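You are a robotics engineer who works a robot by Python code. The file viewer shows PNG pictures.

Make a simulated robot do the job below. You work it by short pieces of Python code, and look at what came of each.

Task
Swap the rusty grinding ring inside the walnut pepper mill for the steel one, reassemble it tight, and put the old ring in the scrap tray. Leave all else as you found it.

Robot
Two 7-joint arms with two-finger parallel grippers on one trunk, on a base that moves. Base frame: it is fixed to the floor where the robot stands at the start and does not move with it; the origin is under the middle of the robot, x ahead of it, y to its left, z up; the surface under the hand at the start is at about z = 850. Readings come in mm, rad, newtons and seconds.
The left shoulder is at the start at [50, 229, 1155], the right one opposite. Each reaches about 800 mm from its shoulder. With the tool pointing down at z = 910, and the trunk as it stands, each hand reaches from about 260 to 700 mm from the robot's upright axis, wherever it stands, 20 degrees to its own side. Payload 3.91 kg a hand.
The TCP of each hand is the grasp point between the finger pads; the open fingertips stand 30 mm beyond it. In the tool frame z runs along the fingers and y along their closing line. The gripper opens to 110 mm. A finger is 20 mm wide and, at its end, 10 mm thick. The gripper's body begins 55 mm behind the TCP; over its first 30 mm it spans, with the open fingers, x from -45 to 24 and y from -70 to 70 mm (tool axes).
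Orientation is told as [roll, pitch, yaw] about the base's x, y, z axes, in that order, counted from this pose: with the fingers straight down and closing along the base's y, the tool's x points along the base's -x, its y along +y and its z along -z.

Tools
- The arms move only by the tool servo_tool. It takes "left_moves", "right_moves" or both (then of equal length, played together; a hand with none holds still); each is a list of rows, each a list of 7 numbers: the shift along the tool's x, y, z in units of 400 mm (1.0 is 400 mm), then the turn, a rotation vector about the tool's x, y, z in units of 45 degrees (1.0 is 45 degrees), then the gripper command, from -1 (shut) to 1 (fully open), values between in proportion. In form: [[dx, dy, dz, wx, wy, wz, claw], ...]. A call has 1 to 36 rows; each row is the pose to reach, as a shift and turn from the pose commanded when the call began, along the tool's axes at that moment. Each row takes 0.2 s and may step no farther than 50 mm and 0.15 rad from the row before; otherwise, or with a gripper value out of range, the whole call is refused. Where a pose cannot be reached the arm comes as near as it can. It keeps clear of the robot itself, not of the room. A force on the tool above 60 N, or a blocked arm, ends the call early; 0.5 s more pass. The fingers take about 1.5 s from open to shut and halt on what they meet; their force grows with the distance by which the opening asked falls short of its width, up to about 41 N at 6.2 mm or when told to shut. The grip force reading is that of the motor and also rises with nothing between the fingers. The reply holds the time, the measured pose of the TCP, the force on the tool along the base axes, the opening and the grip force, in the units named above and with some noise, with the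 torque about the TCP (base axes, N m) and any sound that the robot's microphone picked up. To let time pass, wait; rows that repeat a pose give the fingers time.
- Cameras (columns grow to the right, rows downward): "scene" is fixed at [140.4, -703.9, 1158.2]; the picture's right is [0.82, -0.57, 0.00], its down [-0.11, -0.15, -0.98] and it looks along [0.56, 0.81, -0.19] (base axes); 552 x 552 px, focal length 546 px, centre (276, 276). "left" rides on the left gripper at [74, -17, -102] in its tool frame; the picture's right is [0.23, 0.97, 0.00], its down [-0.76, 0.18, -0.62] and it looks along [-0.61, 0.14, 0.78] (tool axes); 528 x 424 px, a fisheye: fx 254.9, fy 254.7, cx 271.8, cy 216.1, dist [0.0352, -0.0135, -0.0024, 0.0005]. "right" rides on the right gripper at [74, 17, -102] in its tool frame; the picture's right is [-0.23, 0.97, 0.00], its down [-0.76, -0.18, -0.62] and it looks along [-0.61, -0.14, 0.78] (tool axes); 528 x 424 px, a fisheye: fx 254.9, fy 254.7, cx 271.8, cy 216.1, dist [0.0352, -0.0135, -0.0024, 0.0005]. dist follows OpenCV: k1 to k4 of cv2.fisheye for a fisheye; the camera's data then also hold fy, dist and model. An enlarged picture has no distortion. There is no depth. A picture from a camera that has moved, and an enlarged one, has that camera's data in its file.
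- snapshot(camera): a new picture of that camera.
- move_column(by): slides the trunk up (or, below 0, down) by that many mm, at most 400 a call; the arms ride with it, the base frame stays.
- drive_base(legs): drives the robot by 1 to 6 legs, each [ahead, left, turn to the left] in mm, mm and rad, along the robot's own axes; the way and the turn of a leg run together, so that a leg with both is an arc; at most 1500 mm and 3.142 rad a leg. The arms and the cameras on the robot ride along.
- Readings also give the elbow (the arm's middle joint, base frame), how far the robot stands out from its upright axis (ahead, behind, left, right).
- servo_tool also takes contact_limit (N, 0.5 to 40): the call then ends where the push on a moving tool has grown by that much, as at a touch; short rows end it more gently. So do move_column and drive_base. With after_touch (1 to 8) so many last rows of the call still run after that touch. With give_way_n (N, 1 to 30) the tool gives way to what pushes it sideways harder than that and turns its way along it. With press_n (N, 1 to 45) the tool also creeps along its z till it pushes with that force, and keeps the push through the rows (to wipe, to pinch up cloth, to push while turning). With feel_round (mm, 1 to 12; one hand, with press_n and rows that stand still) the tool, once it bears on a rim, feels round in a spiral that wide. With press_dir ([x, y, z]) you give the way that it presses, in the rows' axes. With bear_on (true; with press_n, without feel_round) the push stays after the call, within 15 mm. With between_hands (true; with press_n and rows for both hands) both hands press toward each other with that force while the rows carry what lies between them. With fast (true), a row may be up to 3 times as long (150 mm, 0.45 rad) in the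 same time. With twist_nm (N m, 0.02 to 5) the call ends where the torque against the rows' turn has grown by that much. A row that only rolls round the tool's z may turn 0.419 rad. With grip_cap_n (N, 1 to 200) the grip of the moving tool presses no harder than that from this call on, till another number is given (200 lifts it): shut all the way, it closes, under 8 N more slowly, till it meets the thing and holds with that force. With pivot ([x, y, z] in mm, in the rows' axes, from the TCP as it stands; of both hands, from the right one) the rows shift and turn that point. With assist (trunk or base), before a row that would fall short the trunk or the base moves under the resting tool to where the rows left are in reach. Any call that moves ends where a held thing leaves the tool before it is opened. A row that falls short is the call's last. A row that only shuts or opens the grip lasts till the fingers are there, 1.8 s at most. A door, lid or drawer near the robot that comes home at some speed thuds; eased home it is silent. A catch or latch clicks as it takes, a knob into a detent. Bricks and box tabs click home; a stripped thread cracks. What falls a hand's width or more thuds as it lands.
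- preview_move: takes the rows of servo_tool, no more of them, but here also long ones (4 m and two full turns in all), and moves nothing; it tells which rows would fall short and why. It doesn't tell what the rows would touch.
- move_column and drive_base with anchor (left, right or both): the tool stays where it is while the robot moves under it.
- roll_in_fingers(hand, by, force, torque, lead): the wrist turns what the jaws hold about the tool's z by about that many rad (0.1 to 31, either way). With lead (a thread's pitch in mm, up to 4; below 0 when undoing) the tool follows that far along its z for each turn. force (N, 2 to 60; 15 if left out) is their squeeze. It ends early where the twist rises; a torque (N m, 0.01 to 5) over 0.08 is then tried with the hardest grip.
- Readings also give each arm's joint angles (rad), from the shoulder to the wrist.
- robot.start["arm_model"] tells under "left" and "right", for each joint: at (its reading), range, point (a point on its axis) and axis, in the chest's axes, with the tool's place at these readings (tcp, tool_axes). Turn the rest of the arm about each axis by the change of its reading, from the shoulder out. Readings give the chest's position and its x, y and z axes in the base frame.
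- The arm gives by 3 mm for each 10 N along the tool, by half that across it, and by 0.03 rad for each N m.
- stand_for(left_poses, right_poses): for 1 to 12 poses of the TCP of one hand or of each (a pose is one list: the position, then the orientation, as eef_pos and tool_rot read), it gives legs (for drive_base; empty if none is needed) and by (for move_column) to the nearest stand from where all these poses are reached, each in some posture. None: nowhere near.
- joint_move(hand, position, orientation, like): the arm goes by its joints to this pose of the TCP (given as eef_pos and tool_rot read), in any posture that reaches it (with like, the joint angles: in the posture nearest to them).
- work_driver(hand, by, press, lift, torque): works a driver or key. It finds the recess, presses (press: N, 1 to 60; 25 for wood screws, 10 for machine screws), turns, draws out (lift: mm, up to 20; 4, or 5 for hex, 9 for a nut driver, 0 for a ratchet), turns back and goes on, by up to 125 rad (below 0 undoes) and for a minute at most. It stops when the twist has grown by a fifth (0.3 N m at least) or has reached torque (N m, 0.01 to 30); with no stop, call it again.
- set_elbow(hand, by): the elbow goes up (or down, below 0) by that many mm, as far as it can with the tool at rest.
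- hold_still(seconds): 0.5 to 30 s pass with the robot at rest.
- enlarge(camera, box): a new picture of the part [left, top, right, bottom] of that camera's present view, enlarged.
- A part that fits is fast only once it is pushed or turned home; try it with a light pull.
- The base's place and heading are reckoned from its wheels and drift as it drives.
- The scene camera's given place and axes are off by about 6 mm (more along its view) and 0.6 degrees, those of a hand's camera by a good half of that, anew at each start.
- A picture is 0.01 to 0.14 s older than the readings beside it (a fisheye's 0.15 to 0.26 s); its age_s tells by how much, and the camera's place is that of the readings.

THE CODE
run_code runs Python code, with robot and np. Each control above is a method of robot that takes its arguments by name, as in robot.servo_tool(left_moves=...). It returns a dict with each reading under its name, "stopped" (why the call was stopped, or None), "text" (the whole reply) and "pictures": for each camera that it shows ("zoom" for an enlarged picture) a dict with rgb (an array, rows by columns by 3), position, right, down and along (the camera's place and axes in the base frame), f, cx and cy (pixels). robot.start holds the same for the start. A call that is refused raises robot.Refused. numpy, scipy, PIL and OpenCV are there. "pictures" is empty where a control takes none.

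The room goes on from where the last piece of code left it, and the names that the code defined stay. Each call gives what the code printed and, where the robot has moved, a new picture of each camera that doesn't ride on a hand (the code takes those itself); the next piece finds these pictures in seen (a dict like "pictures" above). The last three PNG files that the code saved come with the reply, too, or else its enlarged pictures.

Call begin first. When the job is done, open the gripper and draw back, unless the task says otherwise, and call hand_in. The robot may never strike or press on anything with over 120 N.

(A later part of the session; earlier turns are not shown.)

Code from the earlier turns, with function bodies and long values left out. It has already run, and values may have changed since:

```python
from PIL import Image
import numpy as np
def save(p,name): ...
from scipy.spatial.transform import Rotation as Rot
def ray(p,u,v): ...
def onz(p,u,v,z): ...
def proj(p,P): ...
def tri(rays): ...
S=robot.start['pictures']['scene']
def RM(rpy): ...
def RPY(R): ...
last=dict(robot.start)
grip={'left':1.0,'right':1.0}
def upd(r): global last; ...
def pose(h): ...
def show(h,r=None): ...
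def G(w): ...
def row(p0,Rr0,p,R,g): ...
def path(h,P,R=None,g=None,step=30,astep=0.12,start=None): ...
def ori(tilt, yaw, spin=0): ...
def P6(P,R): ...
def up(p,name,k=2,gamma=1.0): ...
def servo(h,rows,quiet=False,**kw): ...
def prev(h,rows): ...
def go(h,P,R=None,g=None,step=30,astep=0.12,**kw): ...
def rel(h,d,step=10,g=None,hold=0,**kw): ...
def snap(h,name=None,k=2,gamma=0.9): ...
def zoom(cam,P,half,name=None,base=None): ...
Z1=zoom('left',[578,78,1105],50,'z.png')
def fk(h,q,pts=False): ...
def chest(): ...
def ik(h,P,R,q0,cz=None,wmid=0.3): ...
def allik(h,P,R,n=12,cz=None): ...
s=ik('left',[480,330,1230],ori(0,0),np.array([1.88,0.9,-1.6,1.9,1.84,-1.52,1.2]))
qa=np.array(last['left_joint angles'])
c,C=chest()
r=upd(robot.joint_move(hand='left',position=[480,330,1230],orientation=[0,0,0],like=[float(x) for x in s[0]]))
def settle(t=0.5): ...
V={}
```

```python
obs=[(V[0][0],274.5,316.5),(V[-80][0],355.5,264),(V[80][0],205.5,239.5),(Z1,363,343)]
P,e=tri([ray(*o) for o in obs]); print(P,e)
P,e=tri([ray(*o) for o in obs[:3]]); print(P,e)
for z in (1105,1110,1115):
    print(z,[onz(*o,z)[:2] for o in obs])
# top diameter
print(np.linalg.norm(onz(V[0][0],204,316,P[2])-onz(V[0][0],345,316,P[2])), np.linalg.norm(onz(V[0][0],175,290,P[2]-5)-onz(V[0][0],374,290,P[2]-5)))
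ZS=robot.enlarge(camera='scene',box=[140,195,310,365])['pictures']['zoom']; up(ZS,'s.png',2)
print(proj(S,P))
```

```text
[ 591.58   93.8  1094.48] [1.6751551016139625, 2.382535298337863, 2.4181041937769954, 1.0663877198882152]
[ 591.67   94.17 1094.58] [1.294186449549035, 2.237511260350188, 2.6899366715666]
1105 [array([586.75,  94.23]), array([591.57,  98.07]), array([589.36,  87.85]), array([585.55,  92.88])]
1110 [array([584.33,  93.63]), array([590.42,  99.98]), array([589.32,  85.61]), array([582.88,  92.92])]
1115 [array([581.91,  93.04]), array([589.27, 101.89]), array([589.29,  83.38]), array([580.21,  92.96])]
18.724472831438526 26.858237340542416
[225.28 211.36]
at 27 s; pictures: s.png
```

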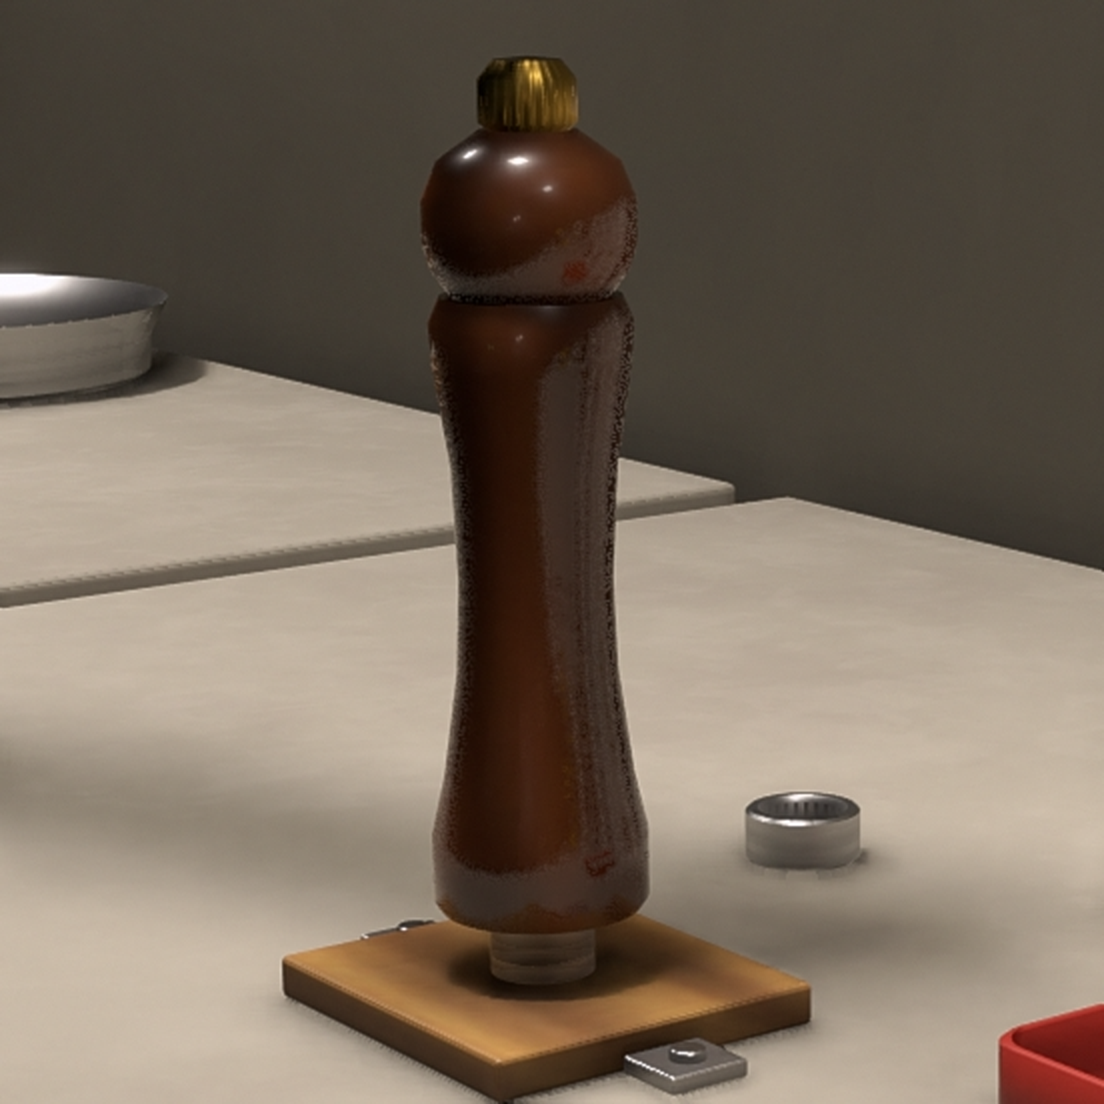

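```python
MX=np.array([591.6,92.9])
def gripto(h,w,n=2,**kw):
    g=G(w) if w>0 else -1.0
    return servo(h,[[0,0,0,0,0,0,g]]*n,**kw)
def fine(h,P,R=None,n=2,tol=0.5):
    for i in range(n):
        settle(); p,Rr=pose(h)
        if np.linalg.norm(p-P)<tol and (R is None or np.linalg.norm(Rot.from_matrix(Rr.T@R).as_rotvec())<0.005): break
        go(h,P,R,quiet=True)
    settle(); show(h)
go('left',[*MX,1165],ori(0,0),astep=0.13)
gripto('left',0)
fine('left',np.array([*MX,1152]),ori(0,0))
r=rel('left',[0,0,-34],step=1,contact_limit=2.0); print(r['text'])
z=zoom('scene',[*MX,1105],46,'s.png')
```

```text
left t 29.8 pos [591.2, 91.8, 1165.8] rot [0.0, -0.001, 0.0] F [0.2, -0.1, -0.3] T [-0.04, -0.04, 0.02] w 109.7 g 0.1 stop None
left t 31.5 pos [591.0, 91.4, 1165.8] rot [0.0, -0.001, 0.0] F [-0.5, -0.9, -1.0] T [0.01, -0.02, 0.02] w 0.0 g 31.8 stop None
left t 34.2 pos [592.0, 93.3, 1152.3] rot [0.0, -0.001, 0.0] F [-0.5, 0.1, -0.2] T [-0.02, -0.02, 0.0] w 0.0 g 31.7 stop None
left t 38.1 pos [591.3, 92.8, 1136.7] rot [0.0, -0.003, 0.0] F [0.7, 0.8, 0.0] T [0.0, -0.01, 0.01] w 0.0 g 32.0 stop stopped in row 17 (left hand): the force on the tool changed by as much as was asked; the commanded pose now lies on the row's line, as far along as the tool got
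  >> ["left joints allow a turn about the tool's z of: [4.189, -1.92]", "stopped in row 17 (left hand): the force on the tool changed by as much as was asked; the commanded pose now lies on the row's line, as far along as the tool got"]
time: 38.1
left_eef_pos: [591.3, 92.8, 1136.7]
left_tool_rot: [0.0, -0.003, 0.0]
left_ft_force: [0.7, 0.8, 0.0]
left_torque: [0.0, -0.01, 0.01]
left_gripper_width: 0.0
left_grasp_force: 32.0
left_joint angles: [1.894, 0.49, -1.728, 1.665, 1.854, -1.543, 1.147]
left_elbow: [447.7, 357.3, 1330.5]
right_eef_pos: [518.0, -297.0, 1207.2]
right_tool_rot: [0.002, -0.001, 0.002]
right_ft_force: [0.2, -0.2, 0.4]
right_torque: [0.0, 0.0, -0.04]
right_gripper_width: 110.0
right_grasp_force: 0.1
right_joint angles: [1.897, 1.136, -1.443, 1.948, -1.274, 1.906, -2.269]
right_elbow: [323.7, -501.8, 1296.1]
left joints allow a turn about the tool's z of: [4.189, -1.92]
trunk travel left (down, up): [-464.0, 39.0]
robot x, y, heading: [131.3, 1.0, 0.003]
stands out: [505.0, 295.0, 421.0, 566.0]
chest position: [131.9, 0.1, 1242.7]
chest axes: [[1.0, 0.0024, 0.0001], [-0.0024, 1.0, 0.0], [-0.0001, 0.0, 1.0]]
stopped in row 17 (left hand): the force on the tool changed by as much as was asked; the commanded pose now lies on the row's line, as far along as the tool got
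at 38 s; pictures: scene, s.png
```

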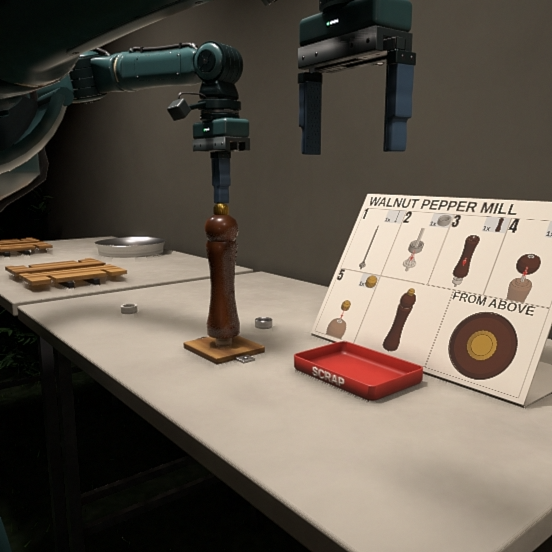

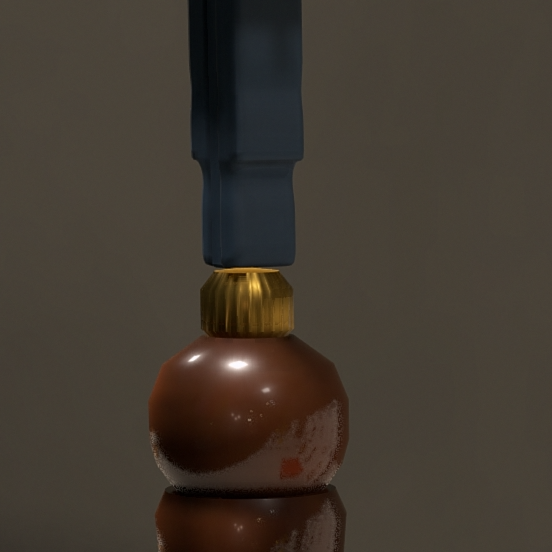

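```python
rel('left',[0,0,12],step=6)
REF_top=robot.enlarge(camera='scene',box=[175,190,267,282])['pictures']['zoom']
REF_bot=robot.enlarge(camera='scene',box=[178,290,270,382])['pictures']['zoom']
save(REF_top,'ref_top.png'); save(REF_bot,'ref_bot.png')
def axz(p,u,v,xy=None):
    xy=MX if xy is None else xy
    o,d=ray(p,u,v); t=((xy-o[:2])@d[:2])/(d[:2]@d[:2]); P=o+t*d
    return P[2], np.cross(d[:2]/np.linalg.norm(d[:2]),P[:2]-xy) if False else float((P[:2]-xy)@np.array([d[1],-d[0]])/np.linalg.norm(d[:2]))
for nm,(u0,u1,v) in dict(nuttop=(492,563,58),nutbot=(477,579,128),headmax=(421,637,205),headbot=(441,620,294),bodytop=(428,634,322),waist=(457,614,590),bodylow=(433,649,840),bodybot=(436,648,905),pedbot=(491,596,972)).items():
    a=axz(ZS,u0/2,v/2);b=axz(ZS,u1/2,v/2); print(nm,round((a[0]+b[0])/2,1),'dia',round(b[1]-a[1],1),'off',round((a[1]+b[1])/2,1))
gripto('left',42)
fine('left',np.array([*MX,1140]),ori(0,0))
rel('left',[0,0,-19.5],step=2,contact_limit=4)
settle(); show('left')
z=zoom('scene',[*MX,1105],46,'s.png'); zoom('left',[*MX,1100],60,'z.png');
```

```text
left t 38.8 pos [591.5, 92.2, 1149.3] rot [0.0, -0.001, 0.0] F [0.4, -0.8, -0.4] T [0.01, -0.01, -0.01] w 0.0 g 31.5 stop None
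nuttop 1106.9 dia 18.0 off -7.0
nutbot 1089.1 dia 26.0 off -7.2
headmax 1069.5 dia 55.3 off -7.3
headbot 1046.4 dia 46.0 off -7.3
bodytop 1039.2 dia 53.0 off -7.3
waist 968.3 dia 41.0 off -7.5
bodylow 900.5 dia 57.2 off -7.2
bodybot 882.6 dia 56.3 off -7.3
pedbot 863.7 dia 28.0 off -7.3
left t 40.0 pos [591.3, 92.2, 1149.5] rot [0.0, -0.001, 0.0] F [-0.1, 0.2, 0.4] T [0.0, 0.01, 0.0] w 41.8 g 0.0 stop None
left t 42.8 pos [594.6, 91.8, 1140.3] rot [0.0, -0.001, 0.0] F [0.5, 0.6, -0.7] T [-0.03, 0.01, 0.03] w 41.8 g 0.1 stop None
left t 45.1 pos [594.3, 91.4, 1119.8] rot [0.0, -0.001, 0.0] F [-0.2, 0.2, -0.2] T [-0.03, -0.04, -0.03] w 41.8 g 0.1 stop None
left t 45.6 pos [594.3, 91.4, 1119.9] rot [0.0, -0.001, 0.0] F [-0.9, -0.7, 0.3] T [-0.03, -0.01, -0.01] w 41.8 g 0.1 stop None
at 46 s; pictures: scene, ref_bot.png, s.png, z.png
```

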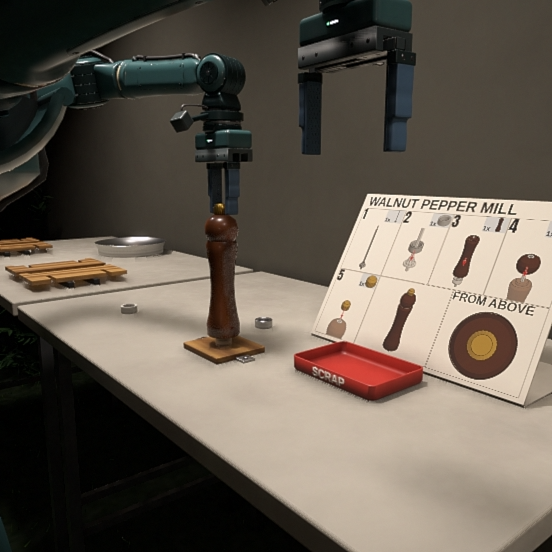

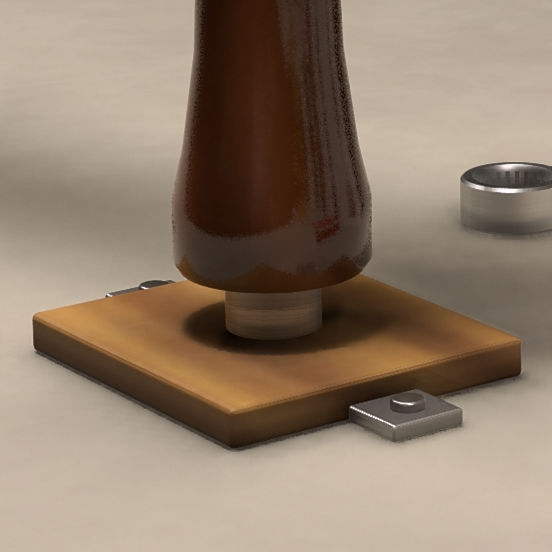

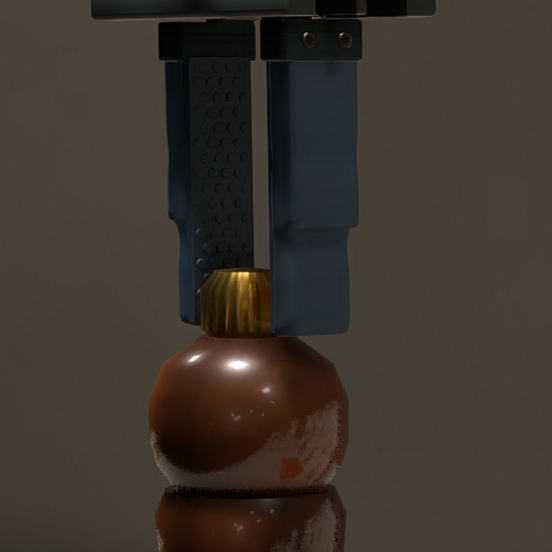

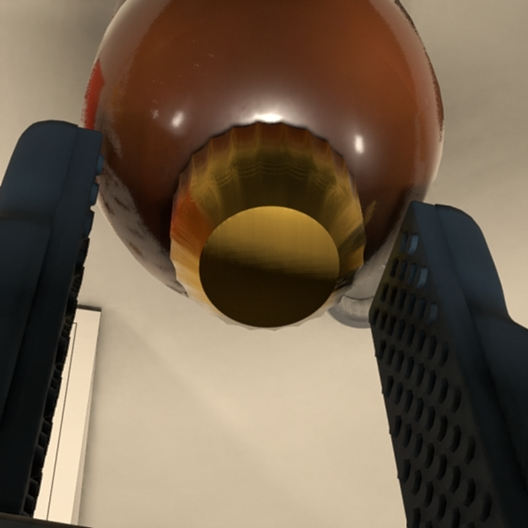

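```python
def fine(h,P,R=None,n=5,tol=0.6,gain=0.7,verbose=False):
    P=np.array(P,float)
    for i in range(n):
        settle(); p,Rr=pose(h)
        if verbose: print('   ',p,last[h+'_tool_rot'],last['chest position'])
        ea=np.zeros(3) if R is None else Rot.from_matrix(Rr.T@R).as_rotvec()
        if np.linalg.norm(p-P)<tol and np.linalg.norm(ea)<0.005: break
        e=P-p
        if np.linalg.norm(e)>6 or np.linalg.norm(ea)>0.05: go(h,P,R,quiet=True,step=10)
        else: go(h,p+gain*e,Rr@Rot.from_rotvec(ea*gain).as_matrix(),quiet=True)
    else: settle()
    show(h)
fine('left',[*MX,1120],ori(0,0),verbose=True)
z=zoom('scene',[*MX,1105],46,'s.png'); zoom('left',[*MX,1100],60,'z.png');
```

```text
[ 594.4   91.4 1120. ] [0.0, -0.001, 0.0] [132.0, 0.2, 1242.7]
    [ 591.9   92.7 1119.5] [0.0, -0.001, 0.0] [132.0, 0.2, 1242.7]
    [ 592.    91.1 1120.1] [0.0, -0.001, 0.0] [132.0, 0.1, 1242.7]
    [ 590.9   93.  1120.2] [0.0, -0.001, 0.0] [132.0, 0.2, 1242.7]
    [ 591.2   92.6 1119.5] [-0.002, 0.003, 0.001] [132.0, 0.2, 1242.7]
left t 51.1 pos [591.3, 92.6, 1119.5] rot [-0.002, 0.003, 0.001] F [-0.2, 0.3, 0.4] T [0.0, 0.02, 0.0] w 41.8 g 0.0 stop None
at 51 s; pictures: scene, s.png, z.png
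```

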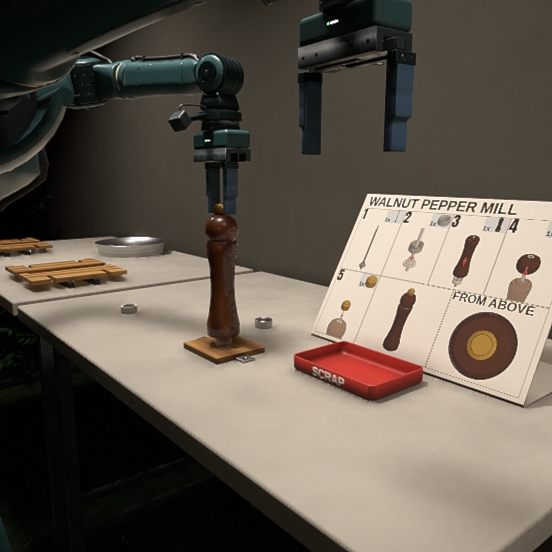

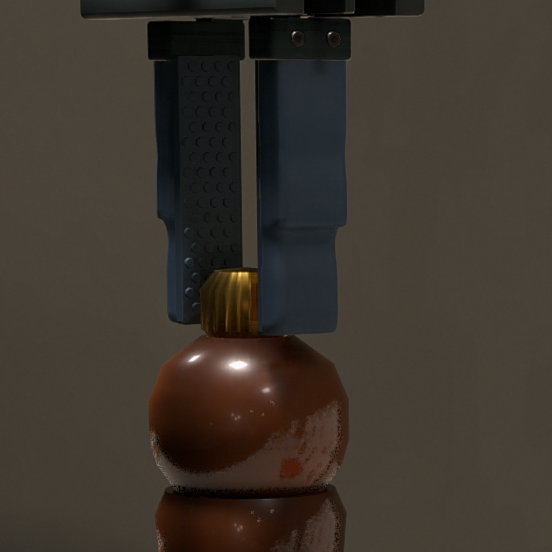

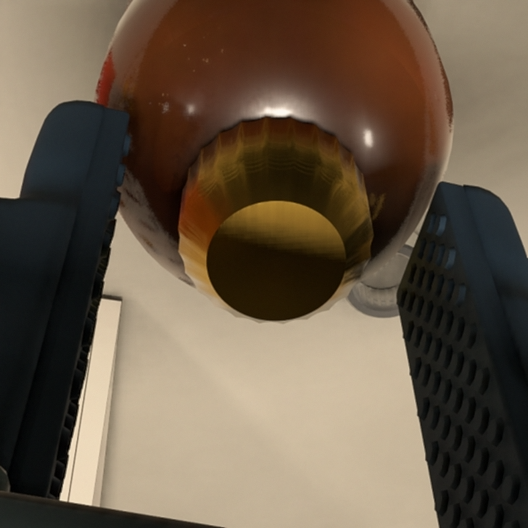

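```python
gripto('left',0,grip_cap_n=15); settle(1.0); show('left')
zoom('scene',[*MX,1105],46,'s.png')
gripto('left',40)
p,R=pose('left')
servo('left',[[0,0,0,0,0,(np.pi/2*i/8)/(np.pi/4),grip['left']] for i in range(1,9)])
fine('left',[*MX,1120],ori(0,-90),verbose=True)
zoom('left',[*MX,1100],60,'z.png')
gripto('left',0,grip_cap_n=15); settle(1.0); show('left')
zoom('scene',[*MX,1105],46,'s2.png');
```

```text
left t 53.0 pos [591.3, 92.7, 1119.5] rot [-0.002, 0.003, 0.001] F [0.2, 0.1, 0.0] T [-0.01, 0.03, 0.06] w 25.3 g 12.4 stop None
left t 54.0 pos [591.3, 92.7, 1119.5] rot [-0.002, 0.003, 0.001] F [0.1, 0.3, -0.2] T [-0.02, 0.01, 0.01] w 25.3 g 12.7 stop None
left t 54.8 pos [591.3, 92.7, 1119.5] rot [-0.002, 0.003, 0.001] F [0.5, -0.3, -0.5] T [0.01, 0.04, -0.04] w 40.3 g 0.0 stop None
left t 56.9 pos [592.8, 94.9, 1119.6] rot [-0.004, 0.004, -1.57] F [0.0, 0.0, -0.4] T [-0.01, 0.02, 0.02] w 40.3 g 0.0 stop None
    [ 592.3   94.4 1120.5] [-0.006, 0.003, -1.571] [131.8, -0.6, 1244.1]
    [ 592.2   92.8 1119. ] [0.001, -0.003, -1.571] [131.8, -0.5, 1244.1]
    [ 592.1   93.4 1120.7] [0.001, -0.003, -1.571] [131.8, -0.6, 1244.1]
    [ 591.    92.2 1119.9] [0.001, -0.003, -1.571] [131.8, -0.5, 1244.1]
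    [ 593.9   92.9 1120.8] [-0.002, 0.002, -1.571] [131.8, -0.6, 1244.1]
left t 62.5 pos [590.9, 92.2, 1119.9] rot [-0.002, 0.002, -1.571] F [-0.3, -1.4, -0.1] T [-0.01, 0.04, 0.0] w 40.3 g 0.2 stop None
left t 64.4 pos [591.1, 92.1, 1119.9] rot [-0.002, 0.002, -1.571] F [-1.0, 0.4, 0.4] T [0.02, 0.01, 0.01] w 25.7 g 12.5 stop None
left t 65.4 pos [591.1, 92.1, 1119.9] rot [-0.002, 0.002, -1.571] F [0.1, -0.5, 0.0] T [0.01, 0.01, 0.05] w 25.7 g 12.1 stop None
at 65 s; pictures: scene, s.png, z.png, s2.png
```

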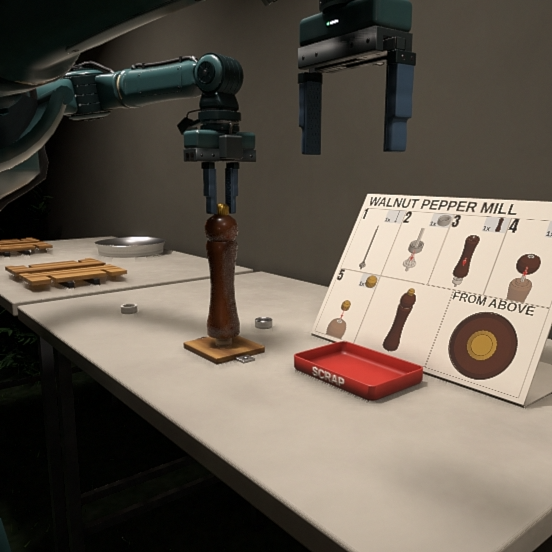

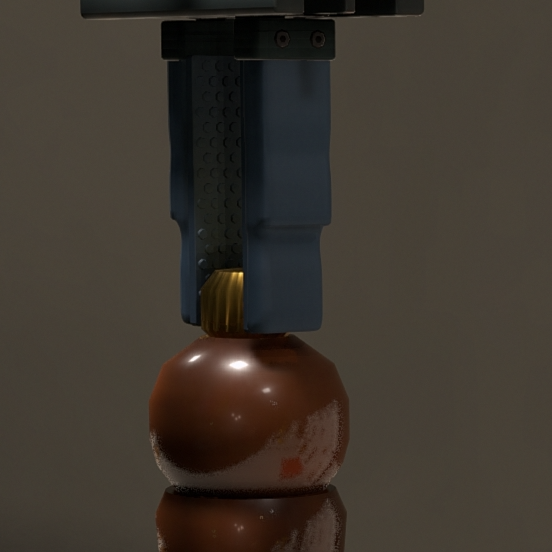

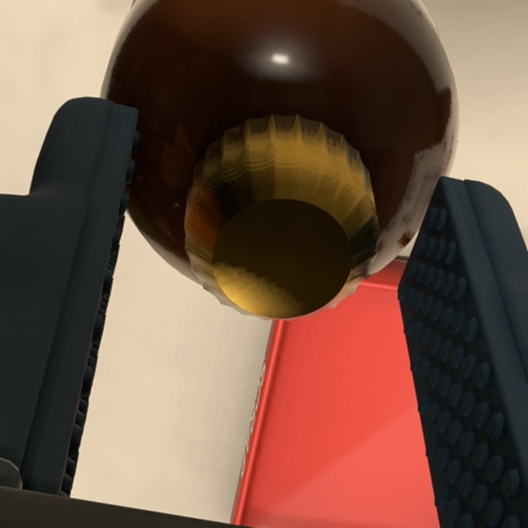

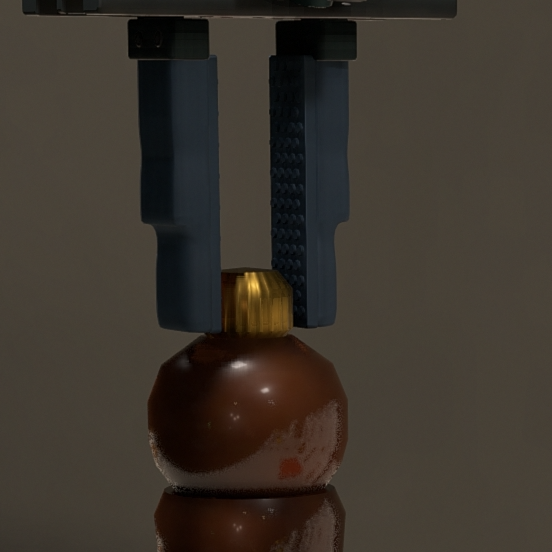

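```python
gripto('left',0,grip_cap_n=35); settle(0.5); show('left')
def spin(h,a,dz=0,step=0.1,hold=0,**kw):
    n=int(max(1,np.ceil(abs(a)/step)))
    rows=[[0,0,dz*i/n/400,0,0,a*i/n/(np.pi/4),grip[h]] for i in range(1,n+1)]
    return servo(h,rows+[rows[-1]]*hold,**kw)
zoom('left',[*MX,1090],70,'z0.png')
for i in range(10):
    spin('left',-0.03,hold=2)
zoom('left',[*MX,1090],70,'z.png');zoom('scene',[*MX,1105],46,'s2.png');
```

```text
left t 66.0 pos [590.9, 92.4, 1119.9] rot [-0.002, 0.002, -1.571] F [0.5, -0.1, 0.4] T [0.0, -0.04, -0.01] w 25.0 g 31.5 stop None
left t 66.5 pos [590.9, 92.3, 1119.9] rot [-0.002, 0.002, -1.571] F [0.1, -0.2, -0.1] T [0.01, -0.02, 0.0] w 25.0 g 31.6 stop None
left t 67.2 pos [590.9, 92.3, 1119.9] rot [-0.001, 0.004, -1.542] F [0.1, -0.5, -0.1] T [0.01, -0.02, -0.04] w 25.0 g 31.3 stop None
left t 67.9 pos [591.0, 92.3, 1119.9] rot [-0.002, 0.005, -1.512] F [0.8, 0.1, 0.1] T [-0.02, 0.02, -0.06] w 25.0 g 31.6 stop None
left t 68.7 pos [590.4, 92.6, 1119.9] rot [0.0, 0.001, -1.483] F [0.3, -0.5, 0.9] T [-0.04, -0.01, -0.09] w 25.0 g 31.7 stop None
left t 69.3 pos [590.7, 92.5, 1119.9] rot [0.001, 0.0, -1.453] F [0.2, -0.7, 0.2] T [0.05, 0.04, -0.15] w 25.0 g 31.6 stop None
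left t 70.0 pos [590.9, 92.2, 1119.9] rot [0.001, 0.002, -1.423] F [0.5, -0.3, -0.3] T [-0.01, 0.03, -0.19] w 25.0 g 31.8 stop None
left t 70.7 pos [591.2, 92.2, 1119.8] rot [0.0, 0.001, -1.396] F [0.5, -0.5, 1.9] T [-0.05, -0.03, -0.21] w 25.0 g 31.8 stop None
left t 71.4 pos [590.6, 92.4, 1119.8] rot [0.003, 0.002, -1.369] F [1.5, -0.8, 2.7] T [0.03, -0.04, -0.19] w 25.0 g 31.6 stop None
left t 72.1 pos [591.0, 92.3, 1119.7] rot [0.0, 0.003, -1.333] F [1.5, -0.7, 2.4] T [-0.01, 0.01, -0.17] w 25.0 g 32.1 stop None
left t 72.8 pos [590.4, 92.6, 1119.7] rot [0.002, 0.001, -1.304] F [1.4, -0.2, 2.2] T [-0.05, -0.01, -0.13] w 25.0 g 32.2 stop None
left t 73.5 pos [590.6, 92.7, 1119.6] rot [0.003, -0.001, -1.273] F [1.1, -1.4, 2.8] T [0.0, -0.02, -0.13] w 25.0 g 32.1 stop None
at 74 s; pictures: scene, z0.png, z.png, s2.png
```

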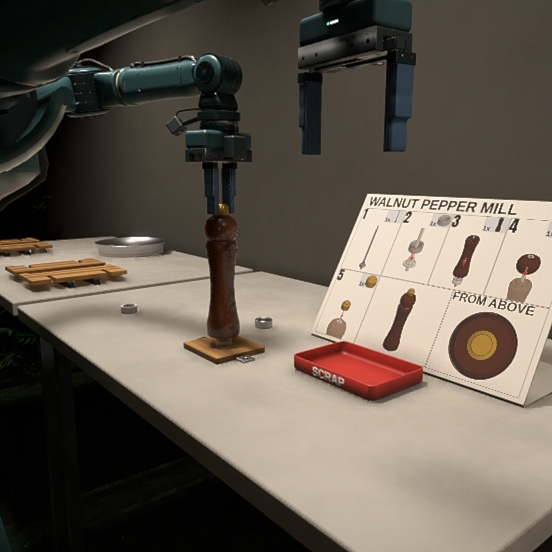

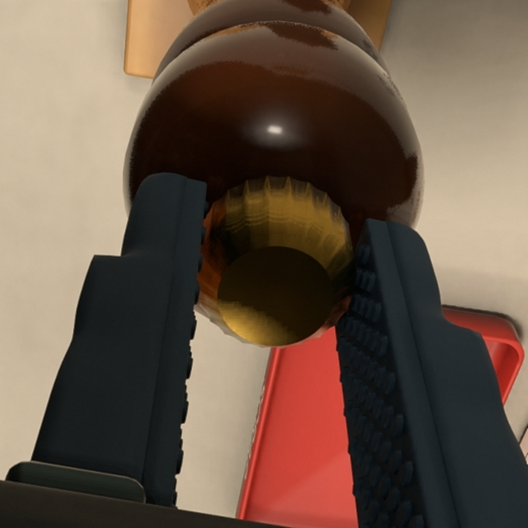

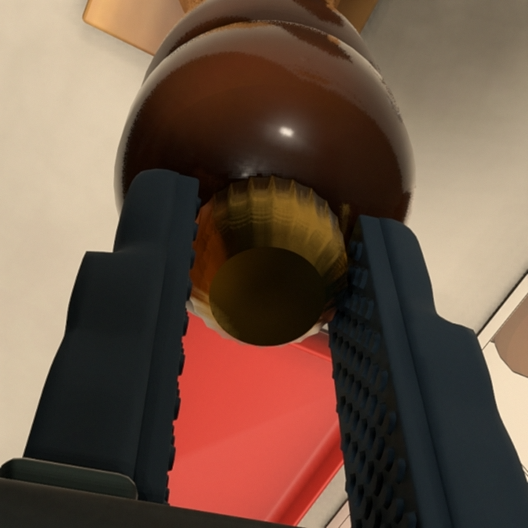

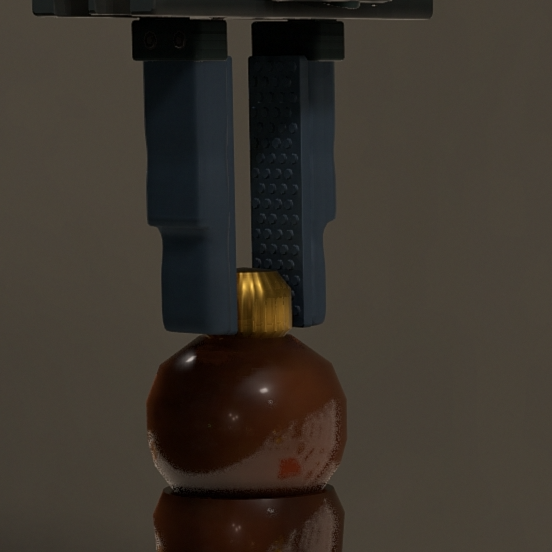

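```python
for i in range(4): spin('left',-0.1,dz=-0.05,hold=2)
for i in range(5): spin('left',-0.45,dz=-0.08,hold=2,step=0.15)
zoom('left',[*MX,1090],70,'z.png');zoom('scene',[*MX,1105],46,'s2.png');
print(last['left_joint angles'])
```

```text
left t 74.2 pos [590.5, 92.6, 1119.6] rot [0.006, 0.001, -1.179] F [0.9, 0.5, 1.0] T [0.01, -0.01, -0.18] w 25.1 g 31.6 stop None
left t 74.9 pos [590.7, 92.3, 1119.6] rot [0.005, 0.002, -1.073] F [1.3, -0.8, 0.3] T [-0.01, -0.05, -0.2] w 25.0 g 30.4 stop None
left t 75.6 pos [590.1, 93.3, 1119.2] rot [0.005, 0.003, -0.973] F [0.5, -0.1, -0.9] T [-0.02, -0.05, -0.22] w 25.1 g 31.4 stop None
left t 76.3 pos [590.4, 93.5, 1119.1] rot [0.002, -0.001, -0.877] F [1.1, 0.5, 0.0] T [-0.05, -0.02, -0.27] w 25.1 g 31.2 stop None
left t 77.5 pos [590.1, 94.0, 1118.8] rot [0.003, 0.003, -0.426] F [0.3, -0.1, 0.7] T [-0.01, 0.05, -0.17] w 25.3 g 31.6 stop None
left t 78.6 pos [589.9, 93.8, 1119.0] rot [0.001, 0.003, 0.025] F [0.8, 0.1, 0.6] T [-0.01, -0.01, -0.22] w 25.3 g 31.2 stop None
left t 80.1 pos [590.1, 93.5, 1119.1] rot [0.001, 0.004, 0.476] F [0.4, 0.2, -0.5] T [0.02, 0.02, -0.22] w 24.8 g 30.6 stop None
left t 81.2 pos [590.6, 93.2, 1120.2] rot [-0.001, 0.002, 0.929] F [1.0, -1.5, -0.2] T [-0.04, 0.01, -0.2] w 25.1 g 31.4 stop None
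left t 82.4 pos [589.2, 93.2, 1120.5] rot [0.002, 0.003, 1.374] F [0.8, -0.9, -0.3] T [-0.02, 0.0, -0.12] w 24.8 g 31.1 stop None
[1.936, 0.482, -1.833, 1.686, 1.883, -1.452, 2.515]
at 82 s; pictures: scene, z.png, s2.png
```

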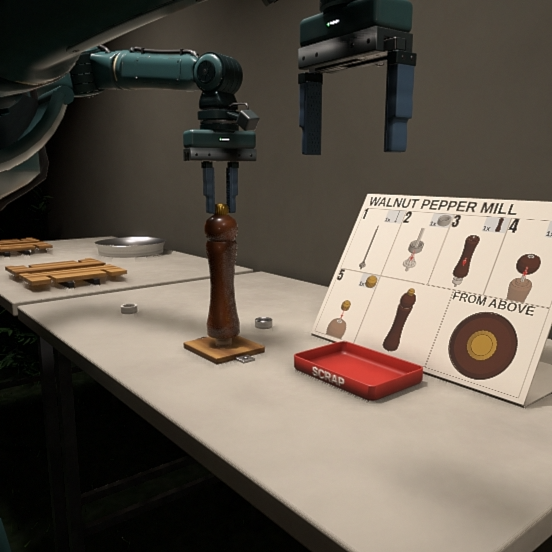

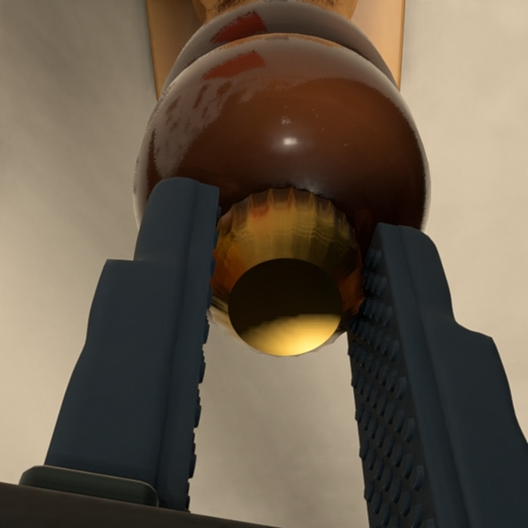

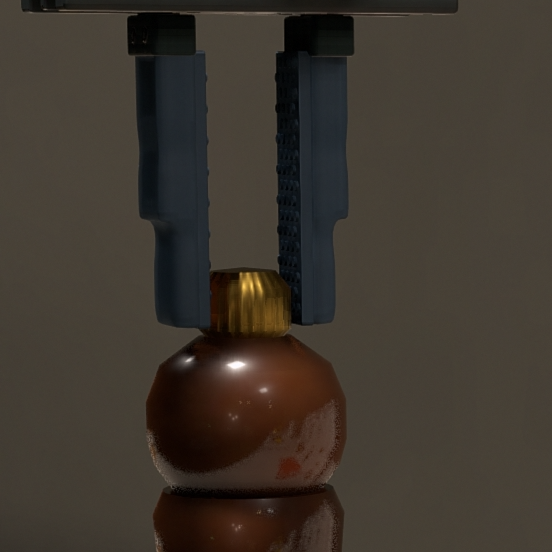

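```python
ims=[]
def toolpt(h,v): p,R=pose(h); return p+R@np.array(v,float)
for i in range(4):
    settle(0.5)
    z=robot.enlarge(camera='left',box=[228,160,316,248])['pictures']['zoom']; ims.append(z['rgb'])
    if i<3: spin('left',-0.065,hold=2)
Image.fromarray(np.vstack([np.hstack(ims[:2]),np.hstack(ims[2:])]).astype(np.uint8)).save('z.png')
```

```text
left t 84.3 pos [588.7, 93.2, 1120.6] rot [-0.002, 0.002, 1.438] F [2.0, 1.2, 3.2] T [0.02, -0.07, -0.18] w 24.7 g 31.3 stop None
left t 85.5 pos [588.9, 93.0, 1120.5] rot [-0.003, -0.001, 1.501] F [2.0, -0.1, 2.3] T [-0.02, -0.04, -0.17] w 24.7 g 30.3 stop None
left t 86.8 pos [589.5, 93.2, 1120.4] rot [0.003, -0.001, 1.569] F [2.0, -1.1, 3.3] T [-0.03, -0.06, -0.17] w 24.8 g 31.1 stop None
at 87 s; pictures: scene, z.png
```

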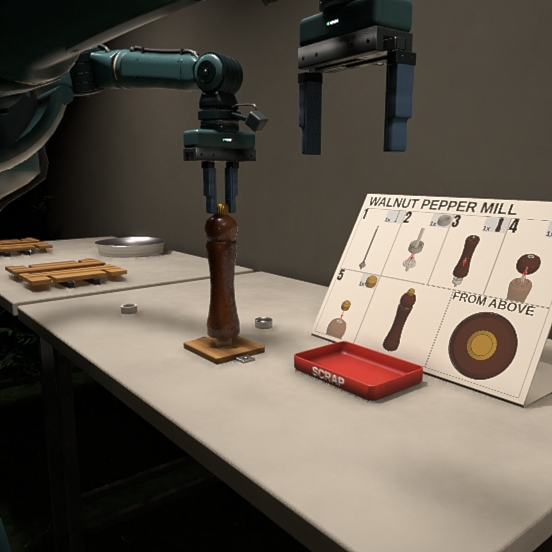

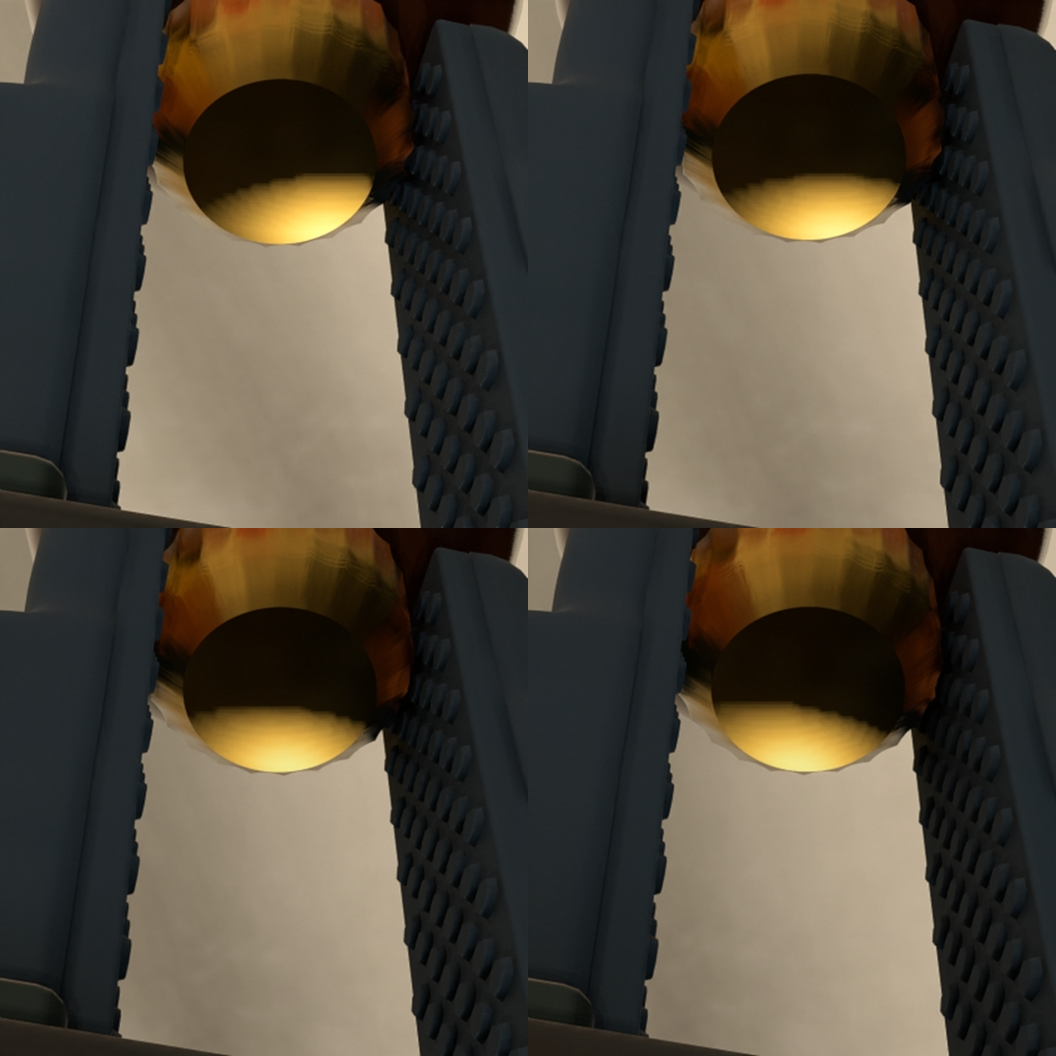

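```python
gripto('left',40)
spin('left',2.4,step=0.3)
fine('left',[*MX,1118.8],ori(0,-50),n=4)
gripto('left',0,grip_cap_n=200); settle(0.5); show('left')
ims=[]
for i in range(12):
    spin('left',-0.033,hold=2)
    if i%2==1:
        settle(); z=robot.enlarge(camera='left',box=[228,132,316,220])['pictures']['zoom']; ims.append(z['rgb'])
Image.fromarray(np.vstack([np.hstack(ims[:3]),np.hstack(ims[3:])]).astype(np.uint8)).save('z.png')
zoom('scene',[*MX,1105],46,'s2.png');
```

```text
left t 88.1 pos [589.7, 92.9, 1120.3] rot [0.001, -0.002, 1.577] F [0.9, 0.2, 0.3] T [0.06, 0.01, 0.02] w 40.2 g 0.1 stop None
left t 90.1 pos [590.0, 92.9, 1121.3] rot [0.002, 0.004, -0.828] F [-0.1, -0.2, -0.1] T [-0.03, 0.01, -0.01] w 40.2 g 0.0 stop None
left t 94.6 pos [592.3, 92.6, 1118.8] rot [0.001, 0.004, -0.874] F [-0.9, -0.4, 0.1] T [-0.01, -0.01, 0.01] w 40.2 g 0.0 stop None
left t 95.6 pos [592.2, 92.7, 1118.8] rot [0.001, 0.004, -0.874] F [0.0, -1.0, -0.6] T [0.02, 0.01, -0.04] w 24.8 g 40.8 stop None
left t 96.1 pos [592.2, 92.7, 1118.8] rot [0.001, 0.004, -0.874] F [-0.9, 0.3, 0.2] T [-0.01, -0.03, -0.01] w 24.8 g 41.1 stop None
left t 96.8 pos [592.1, 92.5, 1118.8] rot [0.002, 0.003, -0.842] F [-0.1, 0.4, 0.1] T [0.0, -0.03, -0.07] w 24.8 g 41.2 stop None
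left t 98.3 pos [592.5, 92.0, 1119.5] rot [0.001, 0.004, -0.813] F [-1.2, -0.3, -0.7] T [0.02, 0.06, -0.15] w 24.9 g 40.8 stop None
left t 99.4 pos [592.4, 91.8, 1119.6] rot [0.0, 0.004, -0.786] F [-0.6, -0.6, -2.5] T [-0.04, 0.06, -0.17] w 24.9 g 40.8 stop None
left t 100.2 pos [591.9, 93.1, 1119.6] rot [0.0, 0.003, -0.747] F [-1.1, -0.4, 0.3] T [-0.02, -0.04, -0.23] w 24.9 g 41.0 stop None
left t 101.4 pos [591.8, 92.9, 1119.6] rot [0.0, 0.005, -0.721] F [-0.8, 0.0, 0.3] T [0.02, -0.01, -0.27] w 24.9 g 41.4 stop None
left t 102.1 pos [592.4, 92.9, 1119.6] rot [-0.003, 0.006, -0.683] F [-1.3, 0.8, 0.1] T [-0.04, 0.02, -0.24] w 24.9 g 40.9 stop None
left t 103.3 pos [592.2, 92.9, 1119.6] rot [-0.002, 0.005, -0.655] F [-1.4, -1.0, 0.6] T [0.0, 0.0, -0.27] w 24.9 g 41.4 stop None
left t 104.0 pos [592.0, 93.1, 1119.8] rot [-0.003, 0.005, -0.62] F [-0.6, -1.3, 0.2] T [-0.03, 0.02, -0.31] w 24.9 g 40.9 stop None
left t 105.2 pos [591.7, 92.9, 1119.8] rot [-0.001, 0.008, -0.582] F [-1.0, -1.1, 0.4] T [0.0, -0.02, -0.29] w 24.9 g 42.1 stop None
left t 105.9 pos [591.5, 92.8, 1119.9] rot [-0.002, 0.004, -0.55] F [-1.7, -0.2, -0.2] T [0.01, -0.03, -0.22] w 24.9 g 40.8 stop None
left t 107.1 pos [591.9, 93.2, 1120.0] rot [-0.002, 0.003, -0.521] F [-1.5, -1.2, -0.3] T [-0.07, -0.01, -0.23] w 24.9 g 41.2 stop None
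left t 108.2 pos [591.7, 93.0, 1120.0] rot [-0.002, 0.004, -0.485] F [-0.7, -1.2, 0.1] T [0.02, -0.03, -0.22] w 24.9 g 41.2 stop None
at 109 s; pictures: scene, z.png, s2.png
```

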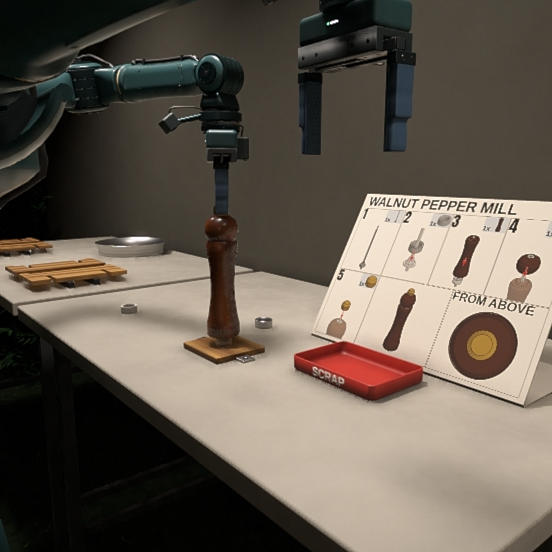

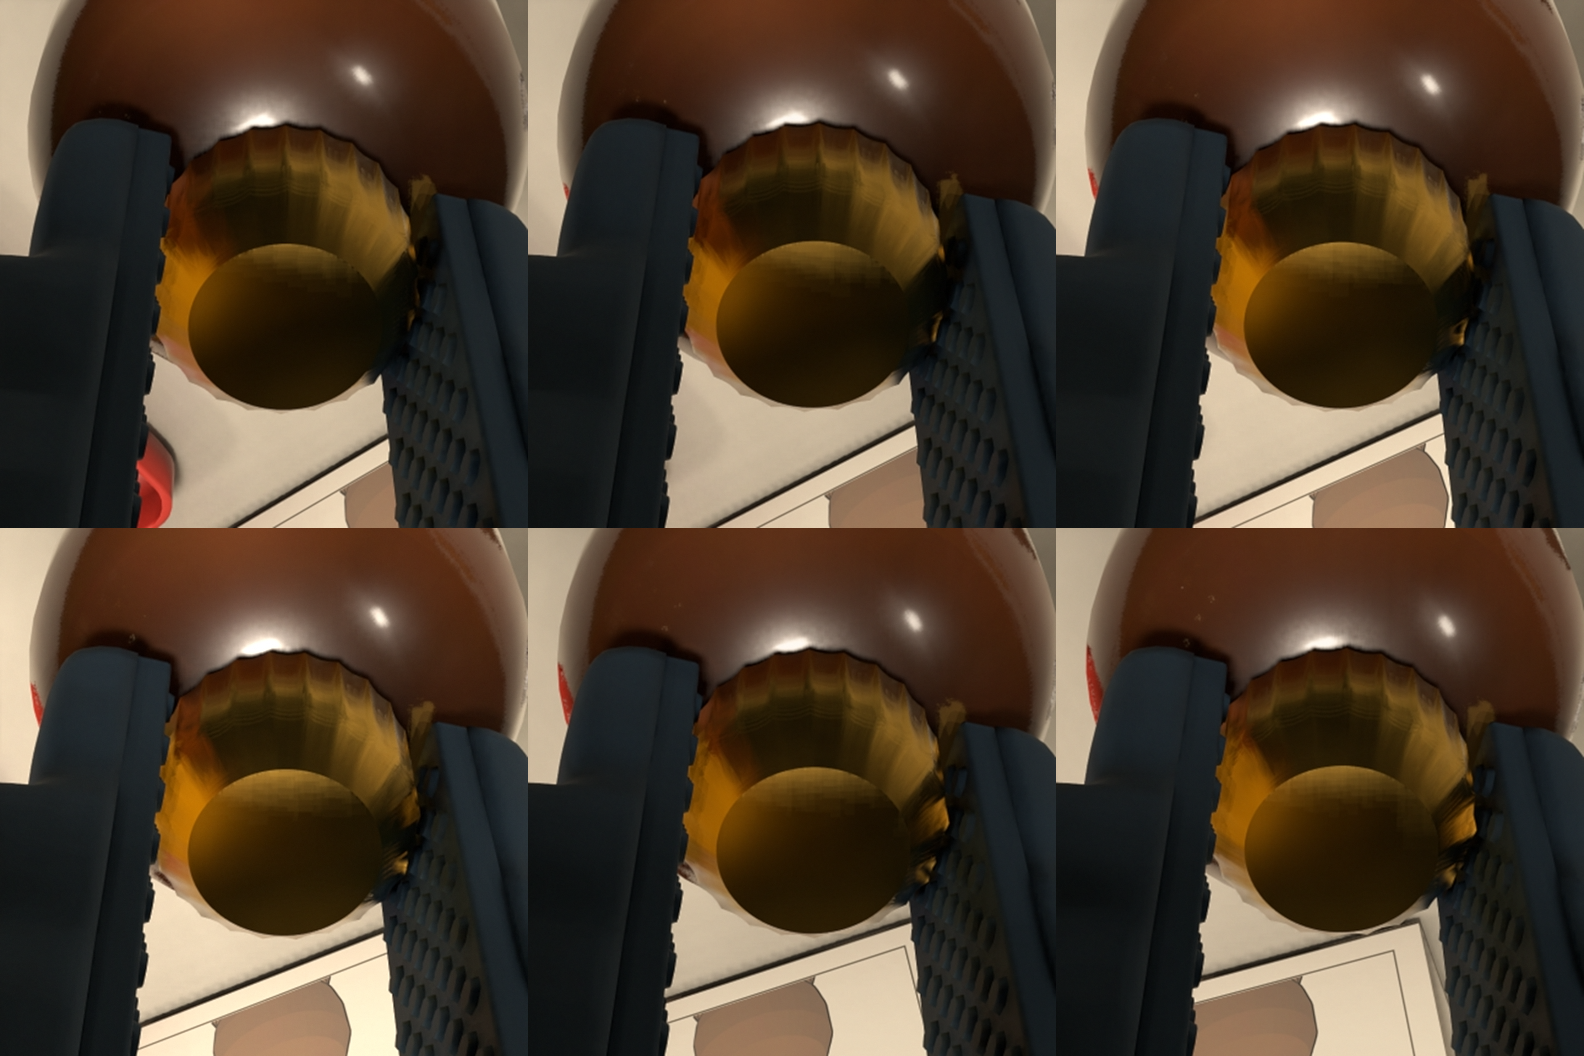

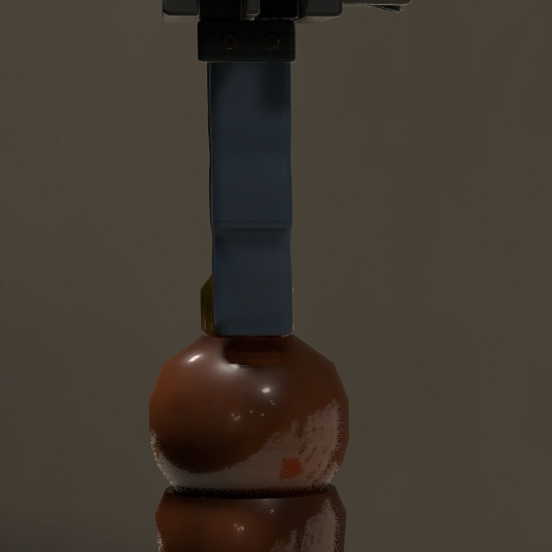

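```python
strips=[];log=[]
for i in range(14):
    spin('left',-0.05,hold=1,quiet=True); r=settle(0.6)
    log.append((r['left_tool_rot'][2],r['left_torque'][2],r['left_ft_force'][2],r['left_gripper_width'],r['left_eef_pos']))
    z=robot.enlarge(camera='left',box=[228,132,316,220])['pictures']['zoom']; strips.append(z['rgb'][110:180,150:430])
for l in log: print(l)
a=np.vstack(strips).astype(float); a=(255*(a/255)**0.7).astype(np.uint8)
im=Image.fromarray(a).resize((840,a.shape[0]),Image.LANCZOS); im.save('z.png')
```

```text
(-0.437, -0.2, 4.0, 24.9, [591.6, 92.9, 1119.9])
(-0.387, -0.24, -0.1, 24.9, [591.5, 93.0, 1119.9])
(-0.34, -0.25, -0.5, 24.9, [592.3, 94.0, 1119.1])
(-0.289, -0.25, 0.1, 24.8, [592.3, 94.1, 1119.1])
(-0.237, -0.16, 0.9, 24.8, [592.9, 92.4, 1118.9])
(-0.189, -0.19, -0.3, 24.8, [593.3, 92.9, 1118.9])
(-0.136, -0.23, -0.6, 24.6, [593.2, 92.6, 1118.9])
(-0.093, -0.29, 0.0, 24.6, [593.2, 92.6, 1118.9])
(-0.04, -0.27, 0.2, 24.6, [593.1, 92.7, 1118.8])
(0.008, -0.28, -0.4, 24.6, [593.0, 92.8, 1118.8])
(0.059, -0.27, 0.2, 24.7, [593.0, 92.9, 1118.8])
(0.109, -0.27, 0.7, 24.8, [593.3, 92.7, 1118.8])
(0.159, -0.3, 0.1, 25.0, [592.6, 93.1, 1119.4])
(0.211, -0.3, 3.1, 25.0, [592.3, 93.2, 1119.4])
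at 125 s; pictures: scene, z.png
```

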